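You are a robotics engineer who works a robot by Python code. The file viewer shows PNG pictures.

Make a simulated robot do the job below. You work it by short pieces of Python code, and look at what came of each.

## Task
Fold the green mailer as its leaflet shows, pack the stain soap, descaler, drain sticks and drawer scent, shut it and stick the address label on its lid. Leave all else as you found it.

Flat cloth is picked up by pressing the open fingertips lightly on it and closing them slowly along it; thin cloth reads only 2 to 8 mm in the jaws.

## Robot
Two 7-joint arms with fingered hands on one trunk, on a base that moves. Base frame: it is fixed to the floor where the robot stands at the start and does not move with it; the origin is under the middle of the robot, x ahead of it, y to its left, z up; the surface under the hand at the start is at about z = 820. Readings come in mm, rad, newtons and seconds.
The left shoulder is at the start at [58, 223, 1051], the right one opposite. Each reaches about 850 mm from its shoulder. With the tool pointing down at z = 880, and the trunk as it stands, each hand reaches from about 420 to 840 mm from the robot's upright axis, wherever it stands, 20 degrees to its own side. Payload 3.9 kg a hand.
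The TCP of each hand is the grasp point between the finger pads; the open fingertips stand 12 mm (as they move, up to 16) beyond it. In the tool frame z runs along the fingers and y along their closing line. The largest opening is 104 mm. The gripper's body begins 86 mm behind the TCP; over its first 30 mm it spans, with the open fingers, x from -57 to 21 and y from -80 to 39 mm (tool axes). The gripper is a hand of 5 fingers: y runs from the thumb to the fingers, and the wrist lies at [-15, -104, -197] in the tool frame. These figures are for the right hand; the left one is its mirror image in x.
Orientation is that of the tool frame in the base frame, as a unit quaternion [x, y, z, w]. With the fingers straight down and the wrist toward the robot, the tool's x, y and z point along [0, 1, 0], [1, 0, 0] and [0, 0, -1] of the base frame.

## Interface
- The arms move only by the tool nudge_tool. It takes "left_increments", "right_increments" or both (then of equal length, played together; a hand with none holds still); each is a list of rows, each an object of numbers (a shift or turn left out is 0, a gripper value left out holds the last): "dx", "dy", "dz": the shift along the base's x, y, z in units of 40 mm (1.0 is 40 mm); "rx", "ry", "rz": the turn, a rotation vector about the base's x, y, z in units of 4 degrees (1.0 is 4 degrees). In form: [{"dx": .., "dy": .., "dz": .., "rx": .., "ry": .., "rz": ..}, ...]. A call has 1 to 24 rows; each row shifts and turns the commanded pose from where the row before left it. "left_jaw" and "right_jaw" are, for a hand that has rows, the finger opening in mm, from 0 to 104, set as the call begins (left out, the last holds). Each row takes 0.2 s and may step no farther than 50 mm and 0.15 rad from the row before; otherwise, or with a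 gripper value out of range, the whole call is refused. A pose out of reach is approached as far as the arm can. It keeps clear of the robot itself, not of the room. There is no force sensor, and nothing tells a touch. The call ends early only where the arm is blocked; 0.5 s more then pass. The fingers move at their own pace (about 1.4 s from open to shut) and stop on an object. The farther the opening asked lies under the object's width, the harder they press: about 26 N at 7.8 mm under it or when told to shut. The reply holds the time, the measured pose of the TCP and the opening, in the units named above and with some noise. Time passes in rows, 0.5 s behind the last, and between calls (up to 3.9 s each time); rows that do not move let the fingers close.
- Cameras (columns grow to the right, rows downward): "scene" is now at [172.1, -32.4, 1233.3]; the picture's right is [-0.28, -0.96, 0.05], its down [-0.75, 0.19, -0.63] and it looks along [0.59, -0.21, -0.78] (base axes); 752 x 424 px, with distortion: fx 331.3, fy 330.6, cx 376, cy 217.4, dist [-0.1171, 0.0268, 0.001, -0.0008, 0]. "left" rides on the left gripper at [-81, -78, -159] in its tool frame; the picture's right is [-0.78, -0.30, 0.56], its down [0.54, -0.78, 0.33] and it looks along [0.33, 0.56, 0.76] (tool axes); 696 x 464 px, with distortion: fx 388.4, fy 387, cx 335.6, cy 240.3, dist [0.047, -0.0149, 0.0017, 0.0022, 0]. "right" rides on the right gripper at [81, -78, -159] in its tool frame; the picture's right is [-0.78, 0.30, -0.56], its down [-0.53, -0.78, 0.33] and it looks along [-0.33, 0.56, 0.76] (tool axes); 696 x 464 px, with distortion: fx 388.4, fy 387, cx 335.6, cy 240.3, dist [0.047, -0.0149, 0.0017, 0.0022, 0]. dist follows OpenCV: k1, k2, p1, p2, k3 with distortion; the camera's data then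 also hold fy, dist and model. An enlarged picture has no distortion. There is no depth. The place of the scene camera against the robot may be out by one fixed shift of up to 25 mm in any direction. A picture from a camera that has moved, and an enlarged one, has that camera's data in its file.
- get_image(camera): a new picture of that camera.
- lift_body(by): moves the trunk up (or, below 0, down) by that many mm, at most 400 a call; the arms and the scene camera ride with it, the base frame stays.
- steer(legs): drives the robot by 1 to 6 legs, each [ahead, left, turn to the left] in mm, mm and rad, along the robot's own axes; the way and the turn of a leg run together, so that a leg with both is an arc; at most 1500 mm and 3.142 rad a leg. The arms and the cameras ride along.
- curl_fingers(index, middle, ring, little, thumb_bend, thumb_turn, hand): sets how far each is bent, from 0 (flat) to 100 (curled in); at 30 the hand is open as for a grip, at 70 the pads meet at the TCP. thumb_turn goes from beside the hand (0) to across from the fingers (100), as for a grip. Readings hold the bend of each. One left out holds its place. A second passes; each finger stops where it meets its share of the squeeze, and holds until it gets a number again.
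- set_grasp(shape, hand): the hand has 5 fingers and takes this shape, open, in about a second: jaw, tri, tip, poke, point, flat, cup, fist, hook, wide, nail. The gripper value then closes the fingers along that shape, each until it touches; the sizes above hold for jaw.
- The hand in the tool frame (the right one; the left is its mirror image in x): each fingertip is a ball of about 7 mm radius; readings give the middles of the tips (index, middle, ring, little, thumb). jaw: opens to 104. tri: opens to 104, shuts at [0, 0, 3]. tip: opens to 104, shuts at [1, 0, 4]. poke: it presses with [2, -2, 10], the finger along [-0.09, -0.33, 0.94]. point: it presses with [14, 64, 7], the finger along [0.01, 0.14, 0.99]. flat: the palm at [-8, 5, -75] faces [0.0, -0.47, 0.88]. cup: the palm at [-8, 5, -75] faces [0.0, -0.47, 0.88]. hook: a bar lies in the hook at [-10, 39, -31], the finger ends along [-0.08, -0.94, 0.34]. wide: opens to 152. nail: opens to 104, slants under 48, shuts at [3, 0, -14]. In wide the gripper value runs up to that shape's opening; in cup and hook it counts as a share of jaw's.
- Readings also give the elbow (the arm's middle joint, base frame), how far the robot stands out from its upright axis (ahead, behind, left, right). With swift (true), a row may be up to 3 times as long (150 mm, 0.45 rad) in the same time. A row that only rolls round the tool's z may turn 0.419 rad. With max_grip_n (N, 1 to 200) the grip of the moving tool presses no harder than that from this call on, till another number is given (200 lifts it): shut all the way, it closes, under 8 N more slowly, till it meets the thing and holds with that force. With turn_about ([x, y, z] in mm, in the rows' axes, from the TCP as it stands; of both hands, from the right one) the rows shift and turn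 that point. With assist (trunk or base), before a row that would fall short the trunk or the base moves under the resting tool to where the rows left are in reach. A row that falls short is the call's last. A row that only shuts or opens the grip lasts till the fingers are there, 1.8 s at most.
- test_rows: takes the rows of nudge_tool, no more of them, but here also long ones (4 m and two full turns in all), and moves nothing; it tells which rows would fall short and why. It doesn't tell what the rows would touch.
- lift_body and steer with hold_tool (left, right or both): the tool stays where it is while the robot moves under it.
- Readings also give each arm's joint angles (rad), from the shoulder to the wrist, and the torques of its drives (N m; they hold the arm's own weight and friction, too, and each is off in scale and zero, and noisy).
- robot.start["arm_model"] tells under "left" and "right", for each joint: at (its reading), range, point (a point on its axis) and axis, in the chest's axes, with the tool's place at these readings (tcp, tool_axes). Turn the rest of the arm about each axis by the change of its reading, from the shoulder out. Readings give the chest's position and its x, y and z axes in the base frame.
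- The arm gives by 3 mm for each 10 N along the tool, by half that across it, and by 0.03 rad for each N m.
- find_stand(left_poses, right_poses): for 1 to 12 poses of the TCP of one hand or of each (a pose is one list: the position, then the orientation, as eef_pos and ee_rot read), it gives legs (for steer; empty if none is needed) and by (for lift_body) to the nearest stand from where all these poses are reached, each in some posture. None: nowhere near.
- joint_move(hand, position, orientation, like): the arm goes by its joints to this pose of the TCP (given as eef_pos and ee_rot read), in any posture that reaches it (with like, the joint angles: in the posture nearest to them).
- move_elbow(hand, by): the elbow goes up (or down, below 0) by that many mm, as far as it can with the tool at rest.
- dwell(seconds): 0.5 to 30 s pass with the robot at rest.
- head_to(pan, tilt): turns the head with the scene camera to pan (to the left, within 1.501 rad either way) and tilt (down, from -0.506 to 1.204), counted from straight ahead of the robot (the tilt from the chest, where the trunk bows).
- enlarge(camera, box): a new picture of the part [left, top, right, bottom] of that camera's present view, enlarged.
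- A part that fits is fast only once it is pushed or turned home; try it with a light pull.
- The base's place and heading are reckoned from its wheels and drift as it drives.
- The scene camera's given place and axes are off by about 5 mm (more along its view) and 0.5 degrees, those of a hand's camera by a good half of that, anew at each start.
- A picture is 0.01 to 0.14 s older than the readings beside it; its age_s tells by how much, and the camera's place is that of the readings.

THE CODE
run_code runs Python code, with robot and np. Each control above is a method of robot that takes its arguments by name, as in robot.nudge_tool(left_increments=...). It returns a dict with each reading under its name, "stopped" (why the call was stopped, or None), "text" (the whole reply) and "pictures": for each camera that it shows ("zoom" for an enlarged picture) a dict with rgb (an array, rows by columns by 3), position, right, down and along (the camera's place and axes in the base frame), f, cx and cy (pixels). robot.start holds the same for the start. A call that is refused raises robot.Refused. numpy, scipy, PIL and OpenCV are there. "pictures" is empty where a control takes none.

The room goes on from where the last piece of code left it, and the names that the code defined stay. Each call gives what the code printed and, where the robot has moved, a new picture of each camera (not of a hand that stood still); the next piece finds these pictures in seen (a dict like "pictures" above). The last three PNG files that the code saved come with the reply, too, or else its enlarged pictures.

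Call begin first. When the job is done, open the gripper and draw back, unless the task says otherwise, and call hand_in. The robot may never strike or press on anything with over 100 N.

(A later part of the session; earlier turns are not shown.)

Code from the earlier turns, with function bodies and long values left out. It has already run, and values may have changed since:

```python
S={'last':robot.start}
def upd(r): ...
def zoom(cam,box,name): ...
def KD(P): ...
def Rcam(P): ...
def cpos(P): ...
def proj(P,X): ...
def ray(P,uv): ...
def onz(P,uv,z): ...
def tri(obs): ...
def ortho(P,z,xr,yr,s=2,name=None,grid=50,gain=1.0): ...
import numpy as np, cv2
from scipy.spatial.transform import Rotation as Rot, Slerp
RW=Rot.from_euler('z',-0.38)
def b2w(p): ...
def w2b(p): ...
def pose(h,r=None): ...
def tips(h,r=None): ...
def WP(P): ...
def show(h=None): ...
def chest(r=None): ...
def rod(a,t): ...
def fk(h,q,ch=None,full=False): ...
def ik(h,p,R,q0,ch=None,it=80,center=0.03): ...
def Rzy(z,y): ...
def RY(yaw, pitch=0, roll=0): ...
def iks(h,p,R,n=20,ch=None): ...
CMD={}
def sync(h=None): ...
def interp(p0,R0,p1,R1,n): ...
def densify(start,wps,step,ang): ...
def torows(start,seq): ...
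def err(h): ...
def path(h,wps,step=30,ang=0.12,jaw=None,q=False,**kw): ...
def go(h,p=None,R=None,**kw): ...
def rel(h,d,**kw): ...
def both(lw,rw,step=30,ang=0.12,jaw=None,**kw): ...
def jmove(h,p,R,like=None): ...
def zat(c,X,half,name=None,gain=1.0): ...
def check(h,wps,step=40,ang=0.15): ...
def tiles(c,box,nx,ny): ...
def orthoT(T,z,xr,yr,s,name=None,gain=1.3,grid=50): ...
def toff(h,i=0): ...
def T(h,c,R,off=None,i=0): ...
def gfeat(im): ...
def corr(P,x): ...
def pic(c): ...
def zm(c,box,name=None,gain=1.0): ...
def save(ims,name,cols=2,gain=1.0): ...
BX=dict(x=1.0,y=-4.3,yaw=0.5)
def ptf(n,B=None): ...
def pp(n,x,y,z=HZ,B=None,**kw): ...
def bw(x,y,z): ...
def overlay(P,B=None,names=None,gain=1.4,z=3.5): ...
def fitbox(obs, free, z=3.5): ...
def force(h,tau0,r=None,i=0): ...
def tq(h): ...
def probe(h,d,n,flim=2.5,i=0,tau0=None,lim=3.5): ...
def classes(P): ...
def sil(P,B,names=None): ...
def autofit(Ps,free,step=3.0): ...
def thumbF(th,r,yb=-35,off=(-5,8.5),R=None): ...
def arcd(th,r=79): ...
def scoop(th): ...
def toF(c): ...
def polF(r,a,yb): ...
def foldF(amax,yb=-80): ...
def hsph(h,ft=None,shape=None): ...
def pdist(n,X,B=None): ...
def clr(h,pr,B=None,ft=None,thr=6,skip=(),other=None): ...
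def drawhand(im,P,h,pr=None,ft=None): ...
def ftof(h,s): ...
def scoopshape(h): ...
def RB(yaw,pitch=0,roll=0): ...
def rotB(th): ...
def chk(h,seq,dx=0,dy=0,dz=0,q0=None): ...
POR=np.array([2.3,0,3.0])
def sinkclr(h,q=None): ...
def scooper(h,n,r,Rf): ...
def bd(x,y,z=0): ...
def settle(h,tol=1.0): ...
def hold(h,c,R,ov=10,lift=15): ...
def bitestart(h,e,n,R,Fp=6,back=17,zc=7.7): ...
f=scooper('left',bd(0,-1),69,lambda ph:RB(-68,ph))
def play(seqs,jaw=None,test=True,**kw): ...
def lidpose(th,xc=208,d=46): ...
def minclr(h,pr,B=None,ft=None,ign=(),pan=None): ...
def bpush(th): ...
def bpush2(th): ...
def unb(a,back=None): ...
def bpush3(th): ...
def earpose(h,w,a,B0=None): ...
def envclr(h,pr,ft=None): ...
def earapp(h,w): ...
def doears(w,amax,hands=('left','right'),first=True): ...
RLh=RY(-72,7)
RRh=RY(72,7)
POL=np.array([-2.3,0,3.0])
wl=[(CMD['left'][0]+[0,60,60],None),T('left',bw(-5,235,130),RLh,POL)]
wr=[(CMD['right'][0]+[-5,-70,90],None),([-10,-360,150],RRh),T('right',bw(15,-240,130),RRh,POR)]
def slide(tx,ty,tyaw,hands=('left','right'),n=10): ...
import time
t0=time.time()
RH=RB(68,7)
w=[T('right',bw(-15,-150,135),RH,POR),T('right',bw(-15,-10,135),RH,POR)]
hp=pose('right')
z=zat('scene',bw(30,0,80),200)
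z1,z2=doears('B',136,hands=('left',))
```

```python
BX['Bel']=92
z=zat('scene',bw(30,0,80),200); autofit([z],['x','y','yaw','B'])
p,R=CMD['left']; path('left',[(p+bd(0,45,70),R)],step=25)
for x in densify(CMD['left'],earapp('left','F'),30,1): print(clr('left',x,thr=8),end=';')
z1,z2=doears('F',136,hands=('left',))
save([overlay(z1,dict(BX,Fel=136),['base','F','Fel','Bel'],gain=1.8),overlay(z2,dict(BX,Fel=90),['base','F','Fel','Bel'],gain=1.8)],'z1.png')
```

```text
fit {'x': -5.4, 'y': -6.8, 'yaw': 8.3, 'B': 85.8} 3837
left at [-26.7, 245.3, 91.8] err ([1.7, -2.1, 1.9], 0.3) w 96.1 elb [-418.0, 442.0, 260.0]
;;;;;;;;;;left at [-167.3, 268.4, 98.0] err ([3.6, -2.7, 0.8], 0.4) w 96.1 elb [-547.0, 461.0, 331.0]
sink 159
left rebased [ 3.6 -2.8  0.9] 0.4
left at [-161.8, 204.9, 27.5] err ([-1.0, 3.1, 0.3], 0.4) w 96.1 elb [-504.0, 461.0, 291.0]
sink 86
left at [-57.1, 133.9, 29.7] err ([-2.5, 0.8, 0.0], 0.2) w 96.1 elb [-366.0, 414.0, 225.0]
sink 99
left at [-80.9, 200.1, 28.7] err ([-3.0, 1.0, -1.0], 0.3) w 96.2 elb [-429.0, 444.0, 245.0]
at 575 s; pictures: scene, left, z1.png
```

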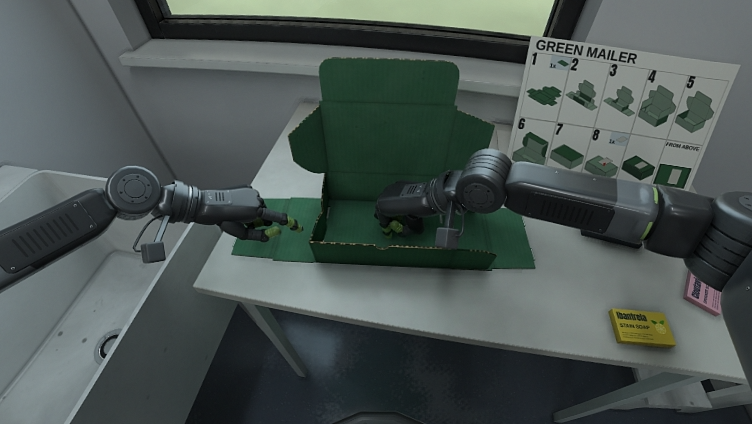

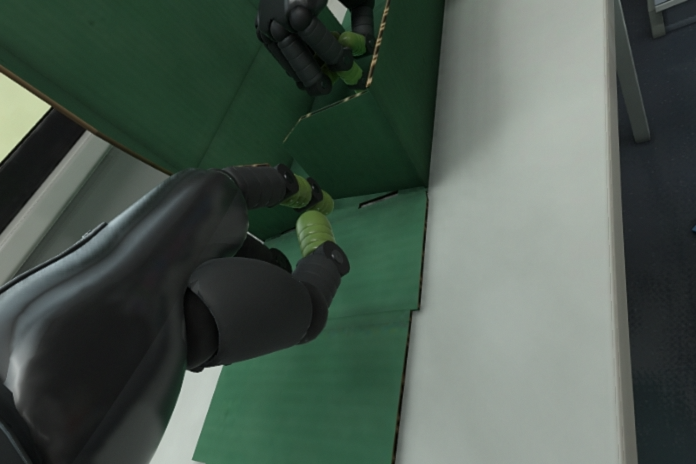

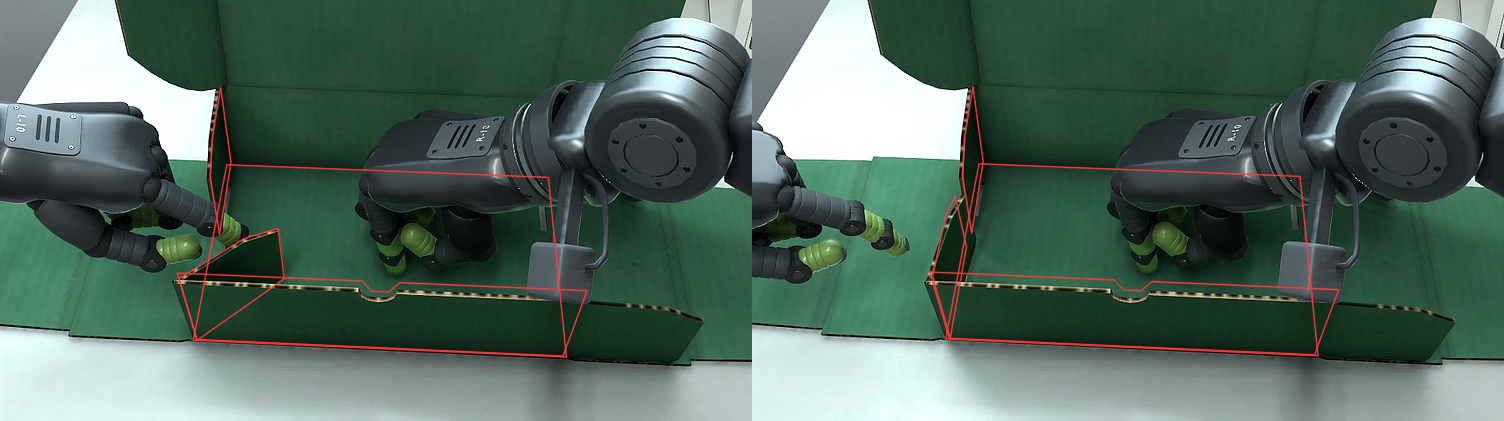

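```python
BX.update(Fel=96,F=84)
p,R=CMD['left']; path('left',[(p+bd(0,45,90),R)],step=25,q=True); upd(robot.set_grasp(shape='poke',hand='left'))
rel('right',(0,0,40),q=True); settle('right'); path('right',[T('right',bw(-25,-20,130),RH,POR),T('right',bw(-25,-260,140),RH,POR)]); upd(robot.set_grasp(shape='point',hand='right'))
RLh=RB(-62,7); w=[T('left',bw(-35,170,130),RLh,POL),T('left',bw(-20,10,130),RLh,POL)]
for x in densify(CMD['left'],w+[T('left',bw(-20,10,10),RLh,POL)],40,1): print(clr('left',x,thr=8,skip=['base']),end=';')
path('left',w); hold('left',bw(-20,10,3.5),RLh,ov=8); hp=pose('left')
z=zat('scene',bw(30,0,80),200); autofit([z],['x','y','yaw','B'])
for x in densify(CMD['right'],earapp('right','B'),30,1): print(clr('right',x,thr=8),[e for e in envclr('right',x) if e[2]<15],end=';')
z1,z2=doears('B',136,hands=('right',)); BX['Ber']=92
ims=[overlay(z2,dict(BX,Ber=90),['base','B','Bel','Ber'],gain=1.8)]
p,R=CMD['right']; path('right',[(p+bd(0,-45,70),R)],step=25)
z1,z2=doears('F',134,hands=('right',))
ims+=[overlay(z2,dict(BX,Fer=90),['base','F','Fer','Ber'],gain=1.8)]
save(ims,'z1.png')
```

```text
right rebased [ 1.6  1.1 -0.8] 0.4
right at [8.8, -269.2, 142.2] err ([-0.7, -0.7, -0.8], 0.3) w 0.1 elb [-249.0, -582.0, 312.0]
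;;;;;;;;;;table:f0tip+3;left at [-28.8, 1.6, 132.6] err ([-3.8, -0.2, -0.4], 0.3) w 0.0 elb [-271.0, 359.0, 282.0]
left rebased [-4.4  3.2  0.6] 0.3
left holds at [-26.   -2.4  10.2] F [ 2.4  1.6 15.2]
fit {'x': -5.2, 'y': -6.2, 'yaw': 8.2, 'B': 85.4} 2907
 []; []; []; []; []; []; []; []; []; [];right at [122.6, -294.3, 89.4] err ([-0.2, -1.2, -0.5], 0.5) w 0.1 elb [-193.0, -525.0, 271.0]
sink 103
right rebased [-1.5 -2.  -0.3] 0.5
right at [123.8, -219.3, 19.1] err ([1.0, 3.0, -0.8], 0.4) w 0.1 elb [-175.0, -489.0, 231.0]
sink 102
right at [17.5, -138.3, 22.6] err ([-0.1, 2.2, -0.9], 0.1) w 96.0 elb [-219.0, -542.0, 237.0]
sink 104
right at [43.7, -209.9, 23.2] err ([1.7, 3.2, -0.3], 0.3) w 96.0 elb [-233.0, -556.0, 251.0]
right at [50.6, -255.5, 92.6] err ([2.2, 2.2, -0.9], 0.4) w 96.0 elb [-250.0, -577.0, 280.0]
right at [-86.4, -320.3, 94.1] err ([2.9, 0.7, -0.5], 0.3) w 96.0 elb [-380.0, -629.0, 350.0]
sink 103
right rebased [ 1.9  0.6 -0.7] 0.4
right at [-100.9, -248.9, 24.4] err ([-1.6, 2.9, -0.2], 0.4) w 96.0 elb [-322.0, -613.0, 310.0]
sink 103
right at [-15.7, -155.9, 32.4] err ([0.0, 1.7, 0.4], 0.3) w 96.0 elb [-204.0, -535.0, 252.0]
sink 103
right at [-23.2, -224.3, 32.5] err ([-2.5, 1.6, 0.7], 0.6) w 0.0 elb [-255.0, -582.0, 272.0]
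at 621 s; pictures: scene, right, left, z1.png
```

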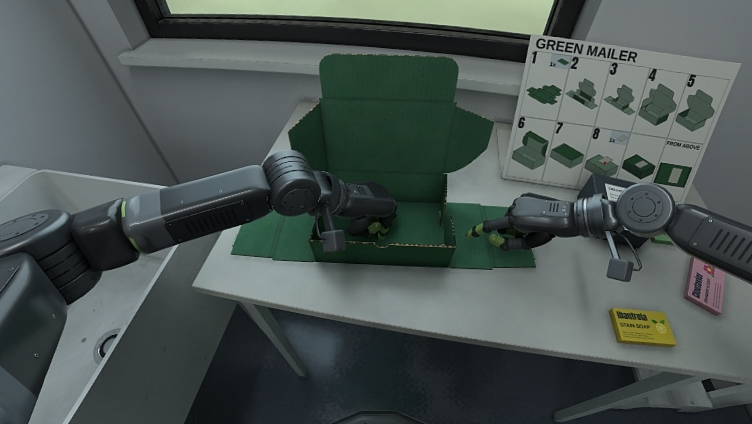

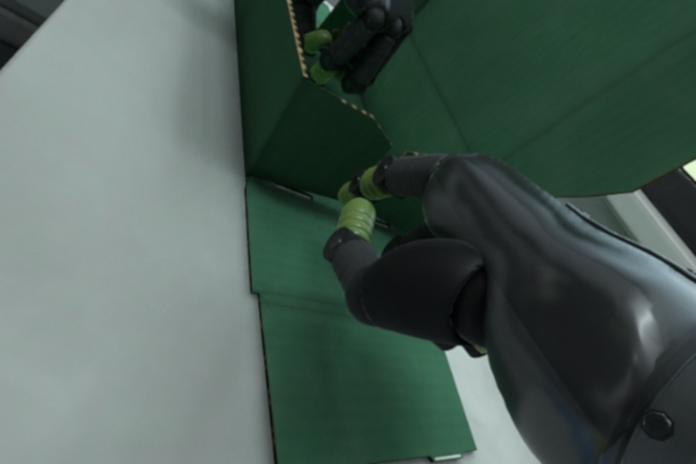

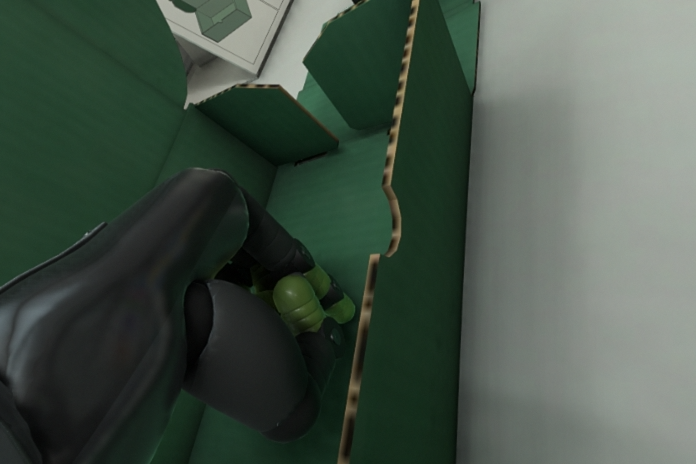

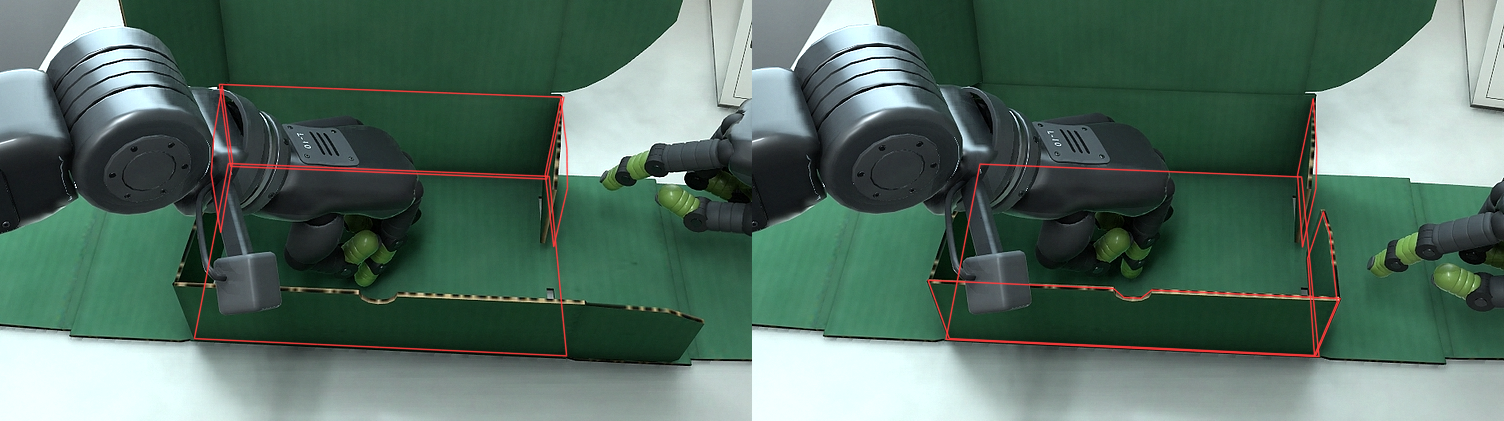

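```python
BX.update(Fer=90,Ber=98,B=85,lid=0)
p,R=CMD['right']; path('right',[(p+bd(-15,-60,110),R)],step=25,q=True); scoopshape('right')
rel('left',(0,0,30),q=True); hold('left',bw(-15,42,3.5),RLh,ov=8); hp=pose('left'); print(clr('left',hp,thr=8))
z=zat('scene',bw(30,0,80),200); autofit([z],['x','y','yaw','B'])
TOR=np.array([0.9,-31,-14.4])
for pr in (T('right',bw(-5,-300,45),RB(72,3),TOR),T('right',bw(-5,-290,9),RB(72,3),TOR),T('right',bw(-5,-285,25),RB(72,20),TOR),T('right',bw(-5,-230,85),RB(72,15),TOR)): print(envclr('right',pr),clr('right',pr,skip=['Ir','Pr']))
tauR=bitestart('right',bw(-5,-283.5,0),bd(0,1),RB(72,3),Fp=4.0)
f=scooper('right',bd(0,1),79,lambda ph:RB(72,ph)); ims=[]
for ths in ((2.5,5,7.5,10),(13,16,20,25,30)):
    path('right',[f(t,extra=min(2.5,t*0.25),pmax=16) for t in ths],step=4,ang=0.05,q=True); print(ths,tips('right')[4],toff('right',4),err('right'))
    ims.append(zat('scene',bw(0,-220,20),70))
save(ims,'z1.png',gain=1.5)
```

```text
[[4.8, -11.4, -49.3], [-10.0, -12.3, -48.6], [-24.2, -13.8, -54.1], [-34.3, -12.8, -60.5], [1.4, -31.0, -14.1]]
left rebased [ 3.8 -2.2 -2. ] 0.2
left holds at [-31.1  32.4  10.6] F [-1.7  0.5 12.3]
base:f0tip+0 table:f0tip+4
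fit {'x': -5.0, 'y': -6.4, 'yaw': 8.4, 'B': 85.4} 3775
[('leaf', 'f3', 124), ('disp', 'thip', 57)] 
[('leaf', 'f3', 109), ('disp', 'wrist', 55)] table:thtip+1
[('leaf', 'f3', 124), ('disp', 'wrist', 34)] 
[('leaf', 'f3', 158), ('disp', 'wrist', 122)] 
right rebased [-0.8  1.9 -0.3] 0.4
tip [  34.9 -301.8    7.2] edge [  31.5 -287.6    0. ]
 ahead -12.0 z 7.6 [-0.6 -0.3 -0.1]
 ahead -9.5 z 6.9 [-0.1 -0.8  1. ]
 ahead -8.4 z 8.8 [-0.3  0.5  0.2]
 ahead -6.3 z 8.2 [-0.4 -0.1 -1.4]
 ahead -3.4 z 7.9 [ 0.8 -1.6 -0.8]
 ahead -3.0 z 7.8 [-0.5 -3.7 -1. ]
 ahead 0.5 z 9.3 [-0.6 -3.8  0.8]
 ahead 2.3 z 7.7 [-0.3 -3.4  0. ]
 ahead 3.7 z 8.2 [ 0.3 -3.6 -0.1]
Traceback (most recent call last):
  File "code84", line 8, in <module>
    tauR=bitestart('right',bw(-5,-283.5,0),bd(0,1),RB(72,3),Fp=4.0)
RuntimeError: no bite
at 648 s; pictures: scene, right, left, 1017_zoom.png
```

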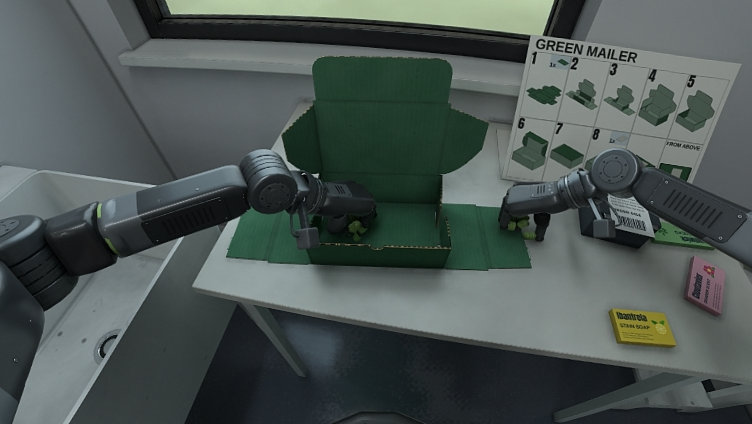

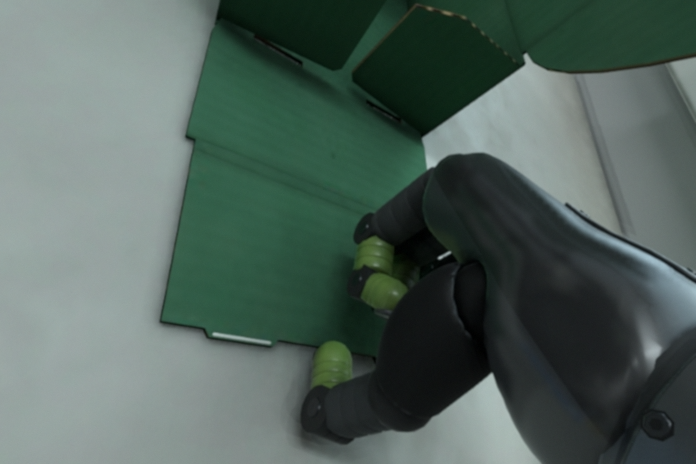

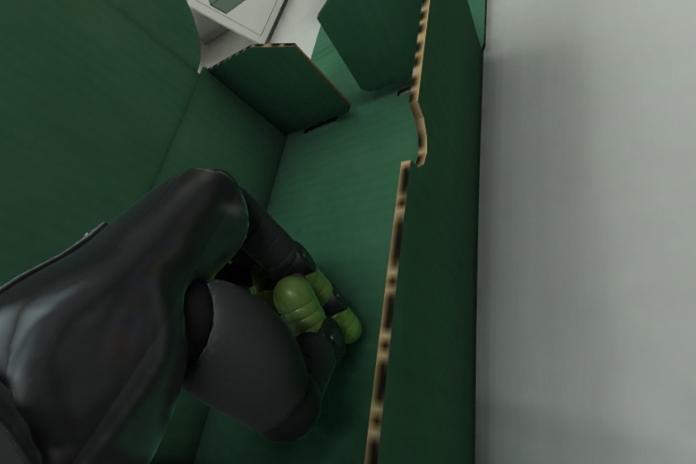

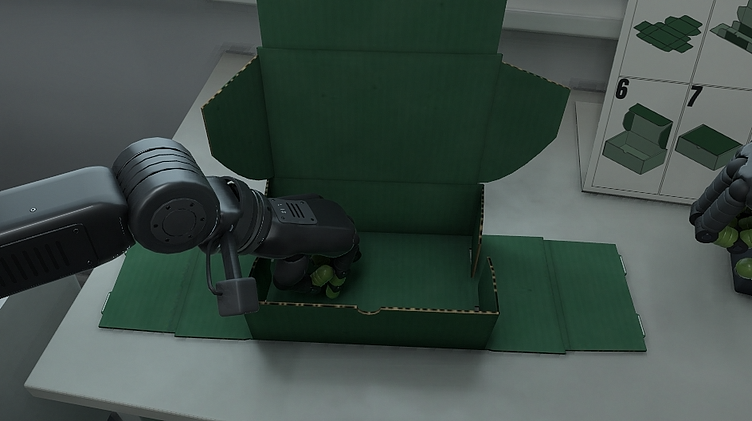

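```python
print(S['last']['left_fingertips'][0],err('left'))
f=scooper('right',bd(0,1),79,lambda ph:RB(72,ph)); ims=[]
for ths in ((2.5,5,7.5,10),(13,16,20,25,30)):
    path('right',[f(t,extra=min(4,t*0.3),pmax=16) for t in ths],step=4,ang=0.05,q=True); print(ths,tips('right')[4],toff('right',4),err('right'))
    ims.append(zat('scene',bw(0,-220,20),70))
save(ims,'z1.png',gain=1.5)
```

```text
[-4.3, -9.3, -1.6] ([-0.9, -1.2, 4.4], 0.4)
(2.5, 5, 7.5, 10) [  31.84 -281.08   19.26] [  0.2 -32.5 -13.8] ([1.9, -2.8, 1.4], 0.3)
(13, 16, 20, 25, 30) [  28.5  -267.5    42.27] [  1.7 -31.5 -13.4] ([1.2, -0.3, 0.3], 0.4)
at 653 s; pictures: scene, right, z1.png
```

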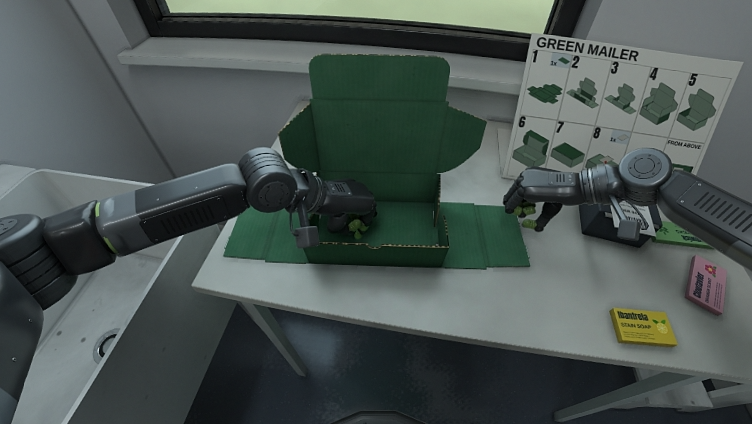

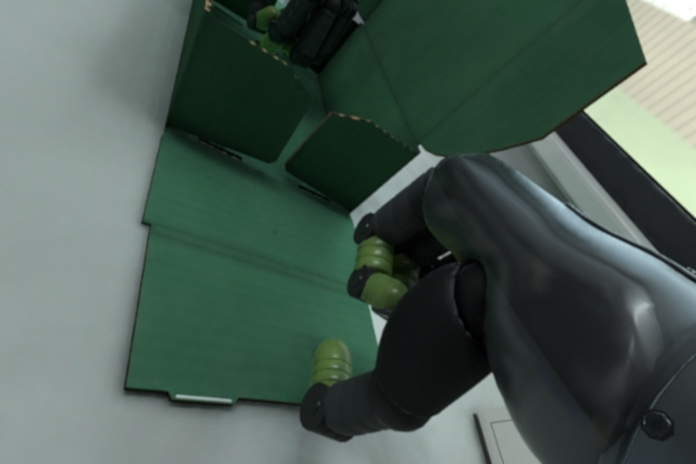

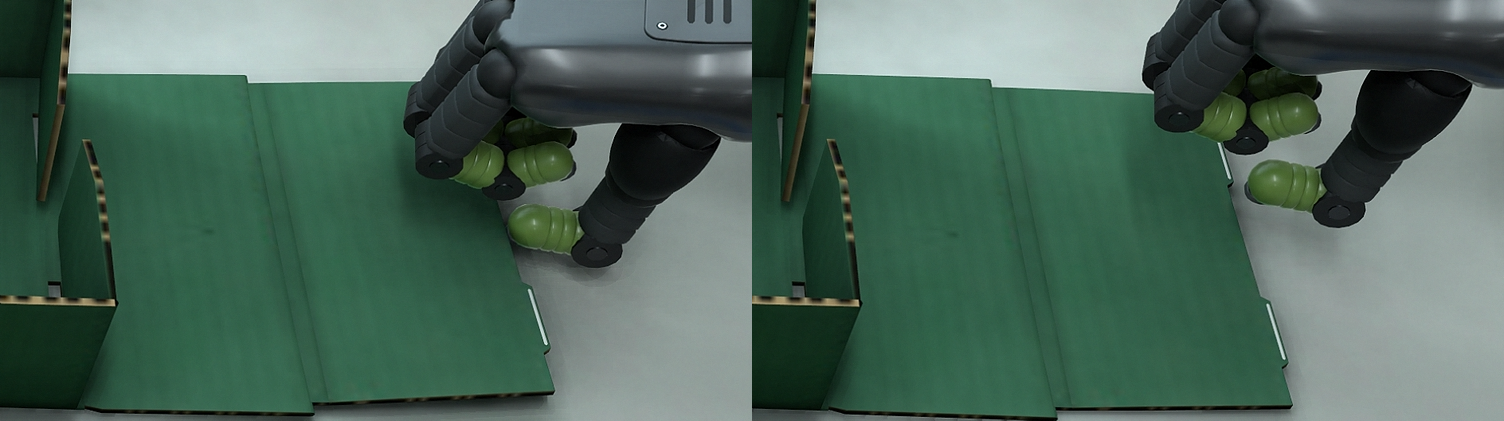

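```python
rel('right',(0,-25,25),q=True)
rel('left',(0,0,45),q=True); upd(robot.set_grasp(shape='poke',hand='left')); settle('left')
z=zat('scene',bw(30,0,80),200); BX['y']+=10; autofit([z],['x','y','yaw','B'])
RLh=RB(-15,9); w=[T('left',bw(0,45,110),RB(-50,7),POL),T('left',bw(5,45,110),RLh,POL),T('left',bw(5,45,10),RLh,POL)]
for x in densify(CMD['left'],w,25,0.2): print(clr('left',x,ft=ftof('left','poke'),thr=8,skip=['base']),end=';')
path('left',w[:2]); hold('left',bw(5,45,3.5),RLh,ov=9); hp=pose('left')
tauR=bitestart('right',bw(-5,-283.5,0),bd(0,1),RB(72,3),Fp=4.0)
f=scooper('right',bd(0,1),79,lambda ph:RB(72,ph)); ims=[]
for ths in ((2.5,5,7.5,10),(13,16,20,25,30)):
    path('right',[f(t,extra=min(2.5,t*0.25),pmax=20) for t in ths],step=4,ang=0.05,q=True); print(ths,tips('right')[4],toff('right',4),err('right'))
    ims.append(zat('scene',bw(0,-220,20),70))
save(ims,'z1.png',gain=1.5)
```

```text
fit {'x': -9.3, 'y': 5.5, 'yaw': 9.1, 'B': 85.6} 3784
;;;;;;;;;;table:f0tip+3;left at [-13.9, 53.4, 113.0] err ([-2.2, 0.3, 0.0], 0.2) w 0.0 elb [-273.0, 355.0, 254.0]
left rebased [-0.9 -1.4  0.8] 0.1
left holds at [-13.   51.8  10.3] F [ 0.8  0.8 13.3]
tip [  30.9 -289.7    6.7] edge [  30.6 -275.2    0. ]
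 ahead -12.3 z 6.9 [ 0.2 -0.1 -0.9]
 ahead -9.3 z 6.0 [-0.1 -0.2 -0. ]
 ahead -7.5 z 7.6 [ 0.1 -0.7 -0.9]
 ahead -5.6 z 7.5 [-0.1 -0.1 -1.2]
 ahead -2.7 z 6.6 [-0.5 -2.5 -0.7]
 ahead -1.8 z 8.1 [ 0.4 -4.9 -1.2]
(2.5, 5, 7.5, 10) [  29.82 -276.13   18.36] [  1.5 -31.  -13.9] ([0.8, -3.6, 0.4], 0.2)
(13, 16, 20, 25, 30) [  28.8  -266.25   43.62] [  0.9 -31.3 -14.1] ([0.8, -2.2, 0.7], 0.1)
at 678 s; pictures: scene, right, left, z1.png
```

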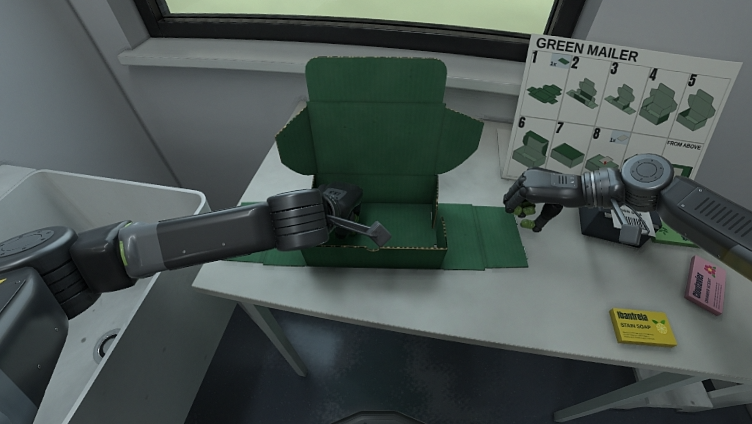

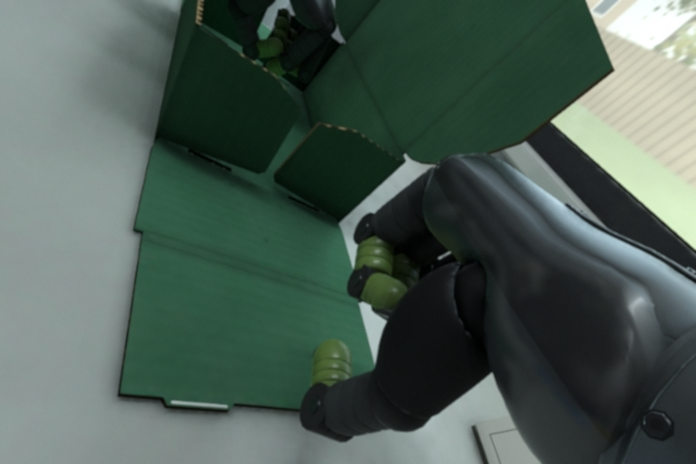

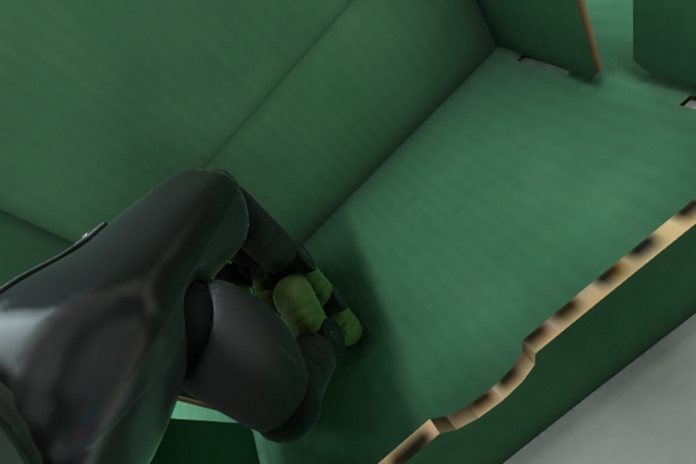

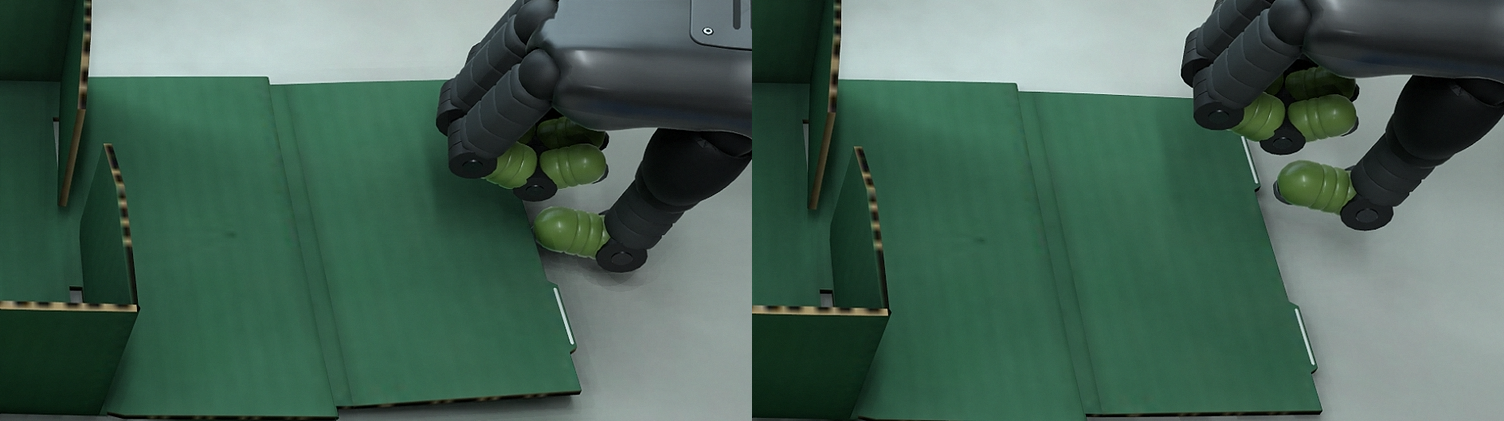

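```python
rel('right',(0,-25,15),q=True); print(S['last']['left_fingertips'][0],err('left'))
z=zat('scene',bw(30,0,80),200); autofit([z],['x','y','yaw','B'])
for yw in (72,65,60): print(yw,envclr('right',T('right',bw(-8,-287,27),RB(yw,36),TOR)),envclr('right',T('right',bw(-8,-289,18),RB(yw,22),TOR)))
YW=65
tauR=bitestart('right',bw(-8,-283.5,0),bd(0,1),RB(YW,3),Fp=5.0,zc=7.0)
f=scooper('right',bd(0,1),78,lambda ph:RB(YW,ph)); ims=[]
for ths in ((2.5,5,7.5,10),(12,14,16),(19,22),(26,30)):
    path('right',[f(t,extra=min(4.5,t*0.22),pmax=33) for t in ths],step=4,ang=0.05,q=True); print(ths,tips('right')[4],toff('right',4),err('right'),S['last']['left_fingertips'][0])
    ims.append(zat('scene',bw(-30,-240,15),55))
save(ims,'z1.png',gain=1.5)
```

```text
[-4.5, -10.1, -1.4] ([-1.1, 2.7, 6.6], 0.2)
fit {'x': -14.3, 'y': 8.1, 'yaw': 9.9, 'B': 86.1} 3681
72 [('leaf', 'f3', 134), ('disp', 'wrist', 6)] [('leaf', 'f3', 126), ('disp', 'wrist', 28)]
65 [('leaf', 'f3', 133), ('disp', 'wrist', 7)] [('leaf', 'f3', 123), ('disp', 'wrist', 28)]
60 [('leaf', 'f3', 133), ('disp', 'wrist', 11)] [('leaf', 'f3', 122), ('disp', 'wrist', 29)]
right rebased [ 0.5 -0.9  0.3] 0.2
tip [  31.2 -286.5    7.8] edge [  26.6 -272.6    0. ]
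 ahead -13.3 z 7.4 [-0.2 -1.   2.3]
 ahead -9.8 z 6.7 [ 0.4  0.5 -0.9]
 ahead -6.8 z 7.2 [-0.4 -0.2  0. ]
 ahead -5.2 z 8.1 [-0.1  0.1  0.1]
 ahead -3.7 z 7.4 [-0.2 -2.6  0.7]
 ahead -3.3 z 8.7 [ 0.3 -5.4  2.1]
(2.5, 5, 7.5, 10) [  27.01 -274.69   16.54] [  0.4 -32.2 -13.9] ([1.3, -3.3, -0.4], 0.5) [-4.2, -6.0, -0.8]
(12, 14, 16) [  28.2  -274.31   21.75] [ -1.5 -32.7 -14.1] ([1.7, -4.2, 0.1], 0.2) [-4.2, -6.6, -0.9]
(19, 22) [  23.52 -263.15   27.71] [  0.5 -31.1 -13.1] ([-1.0, 1.2, -0.9], 0.2) [-2.4, -6.4, 1.0]
(26, 30) [  23.63 -260.73   37.09] [  0.5 -31.1 -13.1] ([-0.1, -0.8, -0.7], 0.2) [-3.6, -3.3, 2.0]
at 696 s; pictures: scene, right, left, z1.png
```

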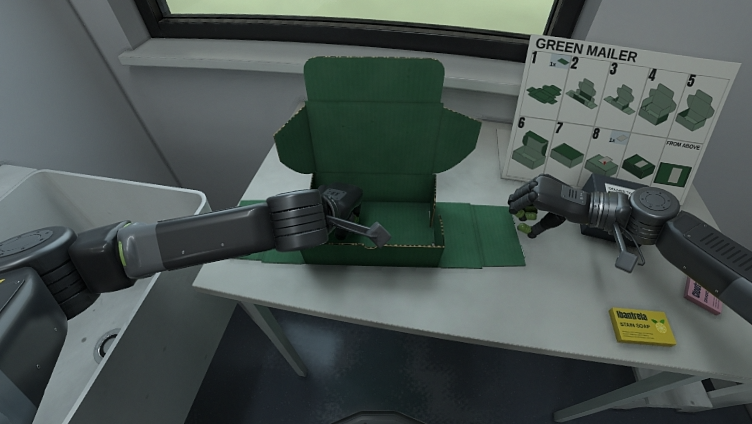

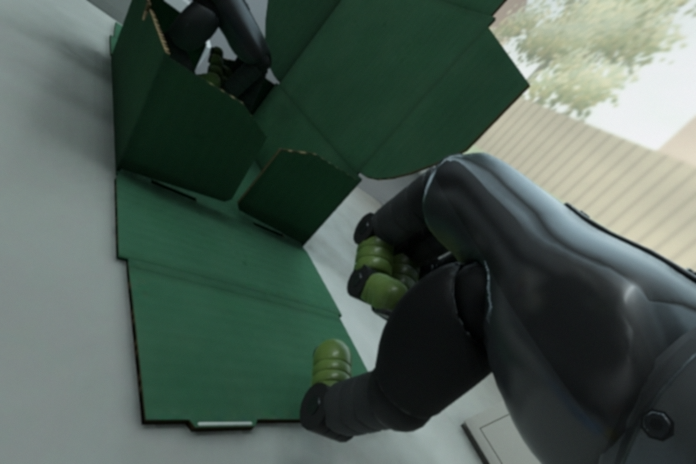

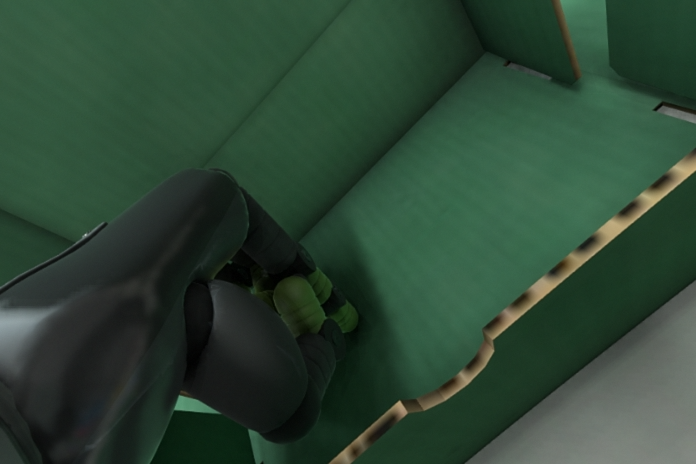

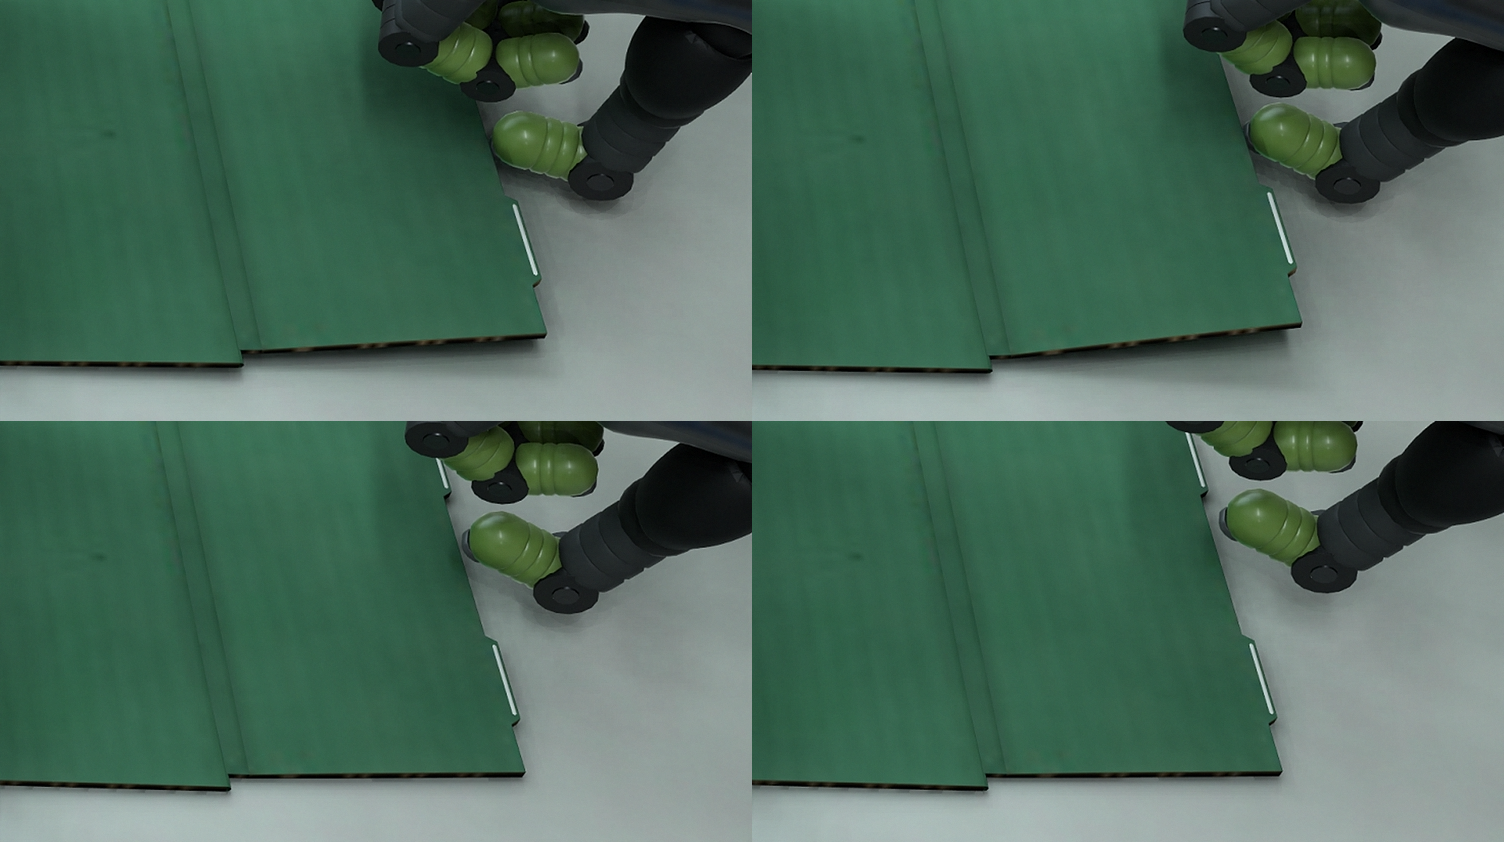

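```python
rel('right',(0,-30,15),q=True); rel('left',(0,0,60),q=True)
upd(robot.set_grasp(shape='jaw',hand='left')); path('left',[(None,None)]*6,jaw=28,q=True); print(S['last']['left_fingertips'])
z=zat('scene',bw(30,0,80),200); autofit([z],['x','y','yaw','B'])
def hold2(h,c,R,ov=10):
    c=np.array(c,float); path(h,[T(h,c+[0,0,16],R,[0,0,11])],q=True,step=20); settle(h); t0=tq(h); path(h,[T(h,c+[0,0,-ov],R,[0,0,11])],step=6,q=True)
    print(h,'holds',pose(h)[0].round(1),'F',force(h,t0).round(1),'tips z',tips(h)[:,2].round(1))
RLh=RB(-15,2); print(clr('left',T('left',bw(0,42,3.5),RLh,[0,0,11]),thr=10,skip=['base']))
hold2('left',bw(0,42,3.5),RLh,ov=11); hp=pose('left')
tauR=bitestart('right',bw(-8,-283.5,0),bd(0,1),RB(YW,3),Fp=7.5,zc=6.5)
f=scooper('right',bd(0,1),78,lambda ph:RB(YW,ph))
path('right',[f(t,extra=min(3,t*0.15),pmax=31) for t in (3,7,11,15,20,25,30,36,42)],step=10,ang=0.14,q=True); print(tips('right')[4],toff('right',4),err('right'))
zat('scene',bw(-30,-220,25),70,'z1.png',1.5)
```

```text
[[-5.9, 20.8, 4.1], [11.2, 21.6, 3.8], [27.1, 21.9, -0.6], [42.1, 24.7, -11.5], [-0.1, -21.9, 2.8]]
fit {'x': -11.1, 'y': 13.0, 'yaw': 9.4, 'B': 86.5} 3550
table:thtip+3
left rebased [-1.2  3.7 -0.6] 0.2
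left holds [-19.   52.2  15.4] F [-4.9  2.5 18.5] tips z [12.1 12.4 16.8 27.8 12.2]
right rebased [-0.2 -0.6 -1.5] 0.3
tip [  29.8 -281.6    6.6] edge [  27.3 -268.     0. ]
 ahead -12.1 z 6.2 [-0.2 -0.9  1.6]
 ahead -7.7 z 6.7 [ 0.1 -0.2 -0. ]
 ahead -6.7 z 5.6 [ 0.5 -0.2  0.2]
 ahead -4.0 z 5.5 [-0.5 -1.1  0.7]
 ahead -4.5 z 8.1 [ 1.  -3.4  0.3]
 ahead -3.4 z 7.2 [ 0.1 -6.7  0.9]
 ahead -5.2 z 8.7 [ 1.1 -9.4  3. ]
[  25.31 -253.48   57.72] [ -1.7 -31.4 -14.8] ([0.6, -6.7, 5.0], 0.7)
at 718 s; pictures: scene, right, left, z1.png
```

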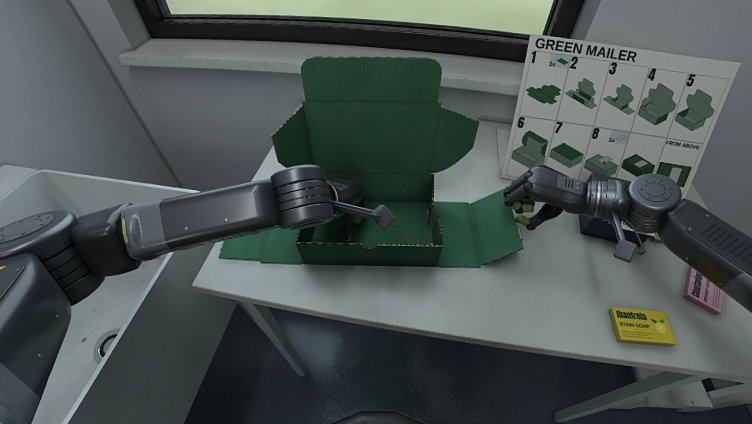

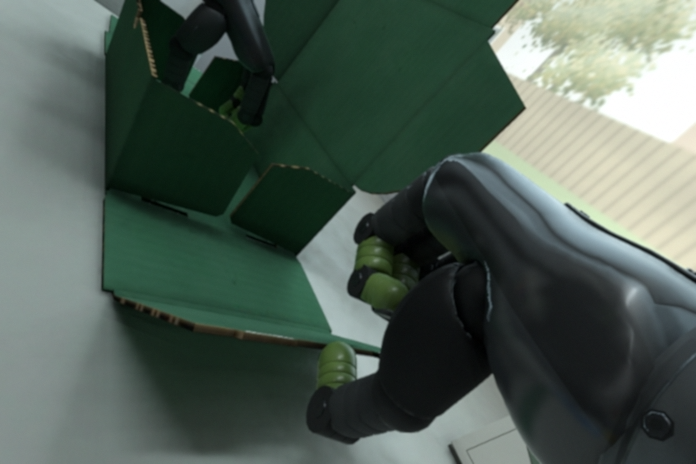

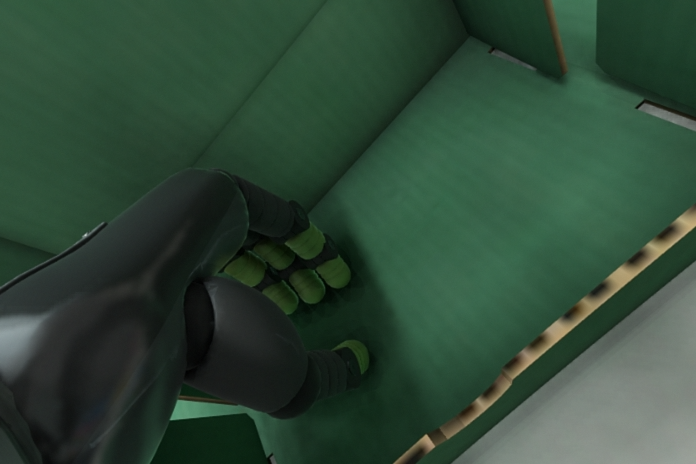

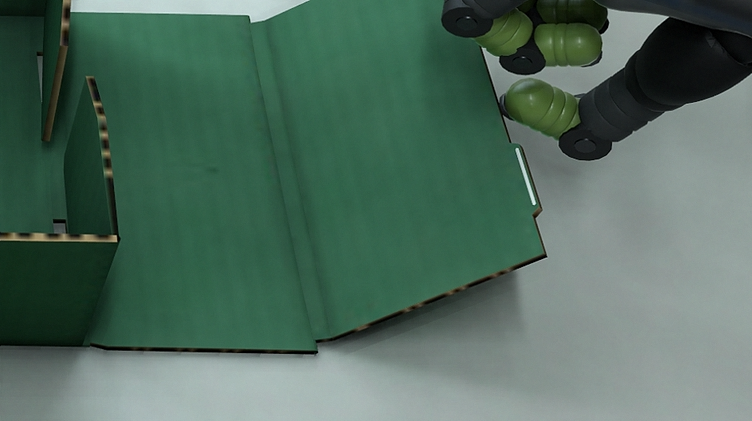

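```python
path('right',[f(t,extra=e,pmax=pm) for t,e,pm in ((50,1.5,26),(58,0,20),(65,-1,15),(72,-2,11))],step=12,ang=0.14,q=True); print(tips('right')[4],err('right'))
ims=[zat('scene',bw(-30,-220,25),70)]
path('right',[f(t,extra=e,pmax=pm) for t,e,pm in ((62,-4,12),(50,-9,12),(44,-18,12),(42,-35,12))],step=12,ang=0.14,q=True); upd(robot.dwell(seconds=1))
z=zat('scene',bw(-30,-220,25),70); ims.append(z); save(ims,'z1.png',gain=1.5)
```

```text
[  17.99 -215.32   81.81] ([0.2, -2.3, 1.4], 0.6)
at 723 s; pictures: scene, right, z1.png
```

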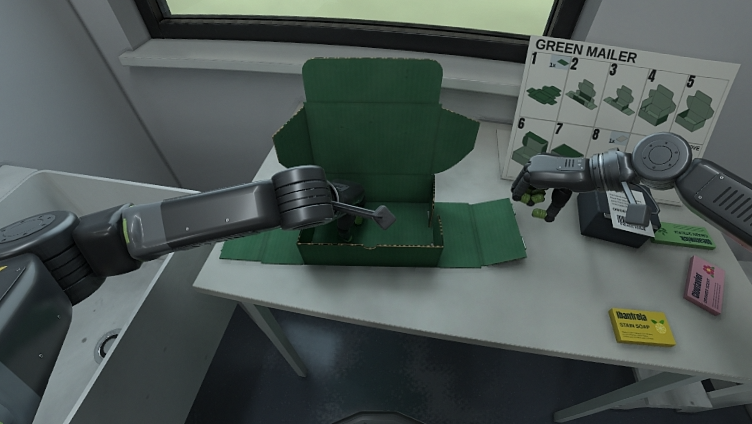

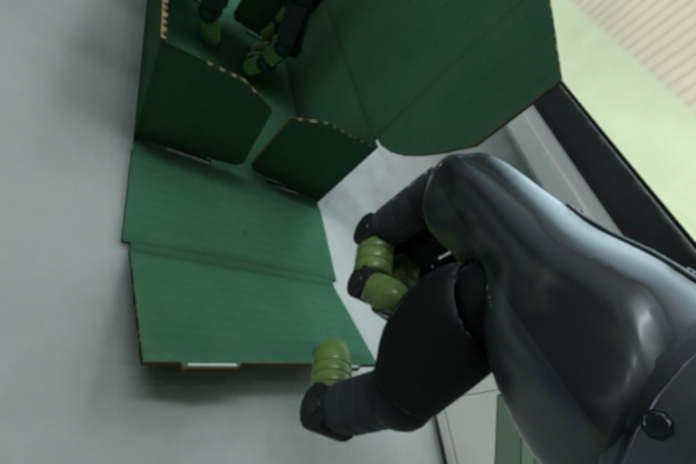

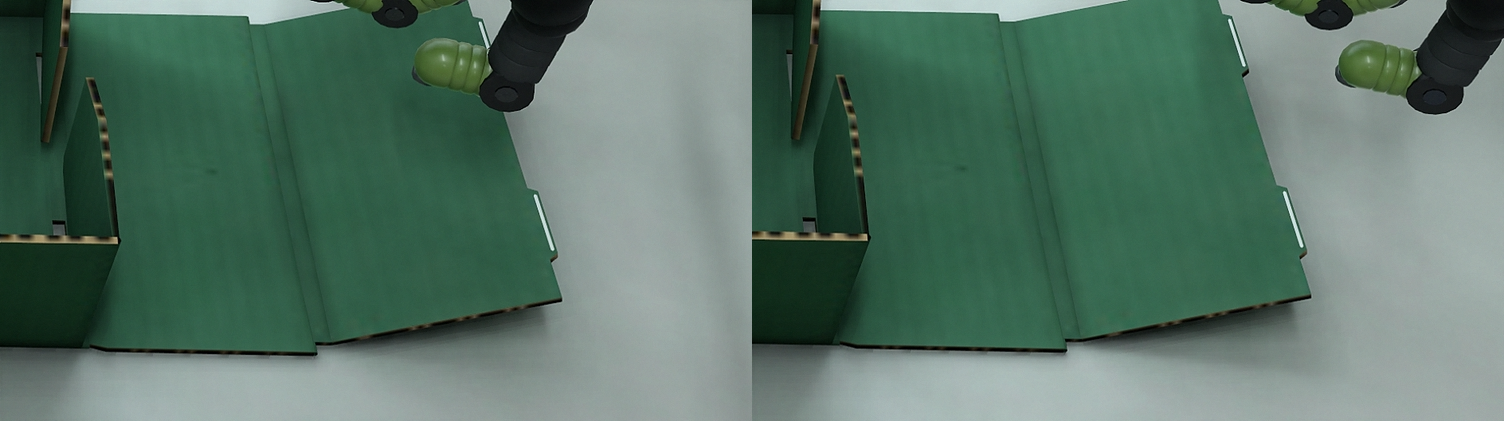

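```python
zb=zat('scene',bw(30,0,80),200); autofit([zb],['x','y','yaw','B']); BX.update(Pr=3,Ir=17)
fitbox([(z,'Ir',(-71,-283.5),(1310-752,295))],['Ir'])
def sidestate(sd,al,be,b0=20):
    B=dict(BX); B['S'+sd]=al; P_=np.clip((be-b0)/2+3,0,90); B['P'+sd]=P_; B['I'+sd]=be-P_; return B
def thumbside(h,al,be,s=60,yw=75):
    sg=1 if h=='left' else -1; B=sidestate(h[0],al,be)
    c=pp('I'+h[0],-3,sg*(207.5+s),-8,B); pit=np.interp(al+be,[20,50,100,145],[5,18,25,15])
    return T(h,c,RB(-sg*np.interp(al,[0,50],[70,85]),pit),[-0.9*sg,-31,-14.4]),B
AB=[(0,19),(6,27),(15,35),(30,42),(50,47),(70,52),(85,60)]
for al,be in AB:
    pr,B=thumbside('right',al,be); print(al,be,pr[0].round(),clr('right',pr,B,other=hp),envclr('right',pr)[1])
p,R=thumbside('right',0,19)[0]
for d in ((0,-45,40),(0,-42,-2),(0,-20,-2)): print(clr('right',(p+bd(*d),R)),envclr('right',(p+bd(*d),R))[1],(p+bd(*d)+R.apply(TOR))[2])
```

```text
fit {'x': -10.9, 'y': 13.0, 'yaw': 10.4, 'B': 86.8} 5944
{'Ir': 14.8} res [7.1 0.3]
0 19 [  41. -219.    1.] Ir:thtip+1,th+3,f1+4 table:thtip+4 ('disp', 'wrist', 77)
6 27 [  39. -213.   28.] Ir:thtip+1,th+6 ('disp', 'wrist', 85)
15 35 [  35. -200.   61.] Ir:thtip+1 ('disp', 'wrist', 96)
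30 42 [  28. -173.   99.] Ir:thtip+0,f2+4 ('disp', 'wrist', 129)
50 47 [  16. -128.  130.] Ir:thtip+0,f1+4,f2+6 ('disp', 'wrist', 164)
70 52 [  6. -76. 137.] Ir:thtip-0 ('disp', 'wrist', 215)
85 60 [ -1. -34. 125.] Ir:thtip-0 ('disp', 'wrist', 253)
 ('disp', 'thip', 67) 52.38423922299357
Ir:f0-6,f1-6,f2-3 table:thtip+2 ('disp', 'wrist', 54) 10.384239222993571
Ir:f1-3,f2-0,f0+0 table:thtip+2 ('disp', 'wrist', 66) 10.384239222993571
at 723 s; pictures: 1211_zoom.png
```

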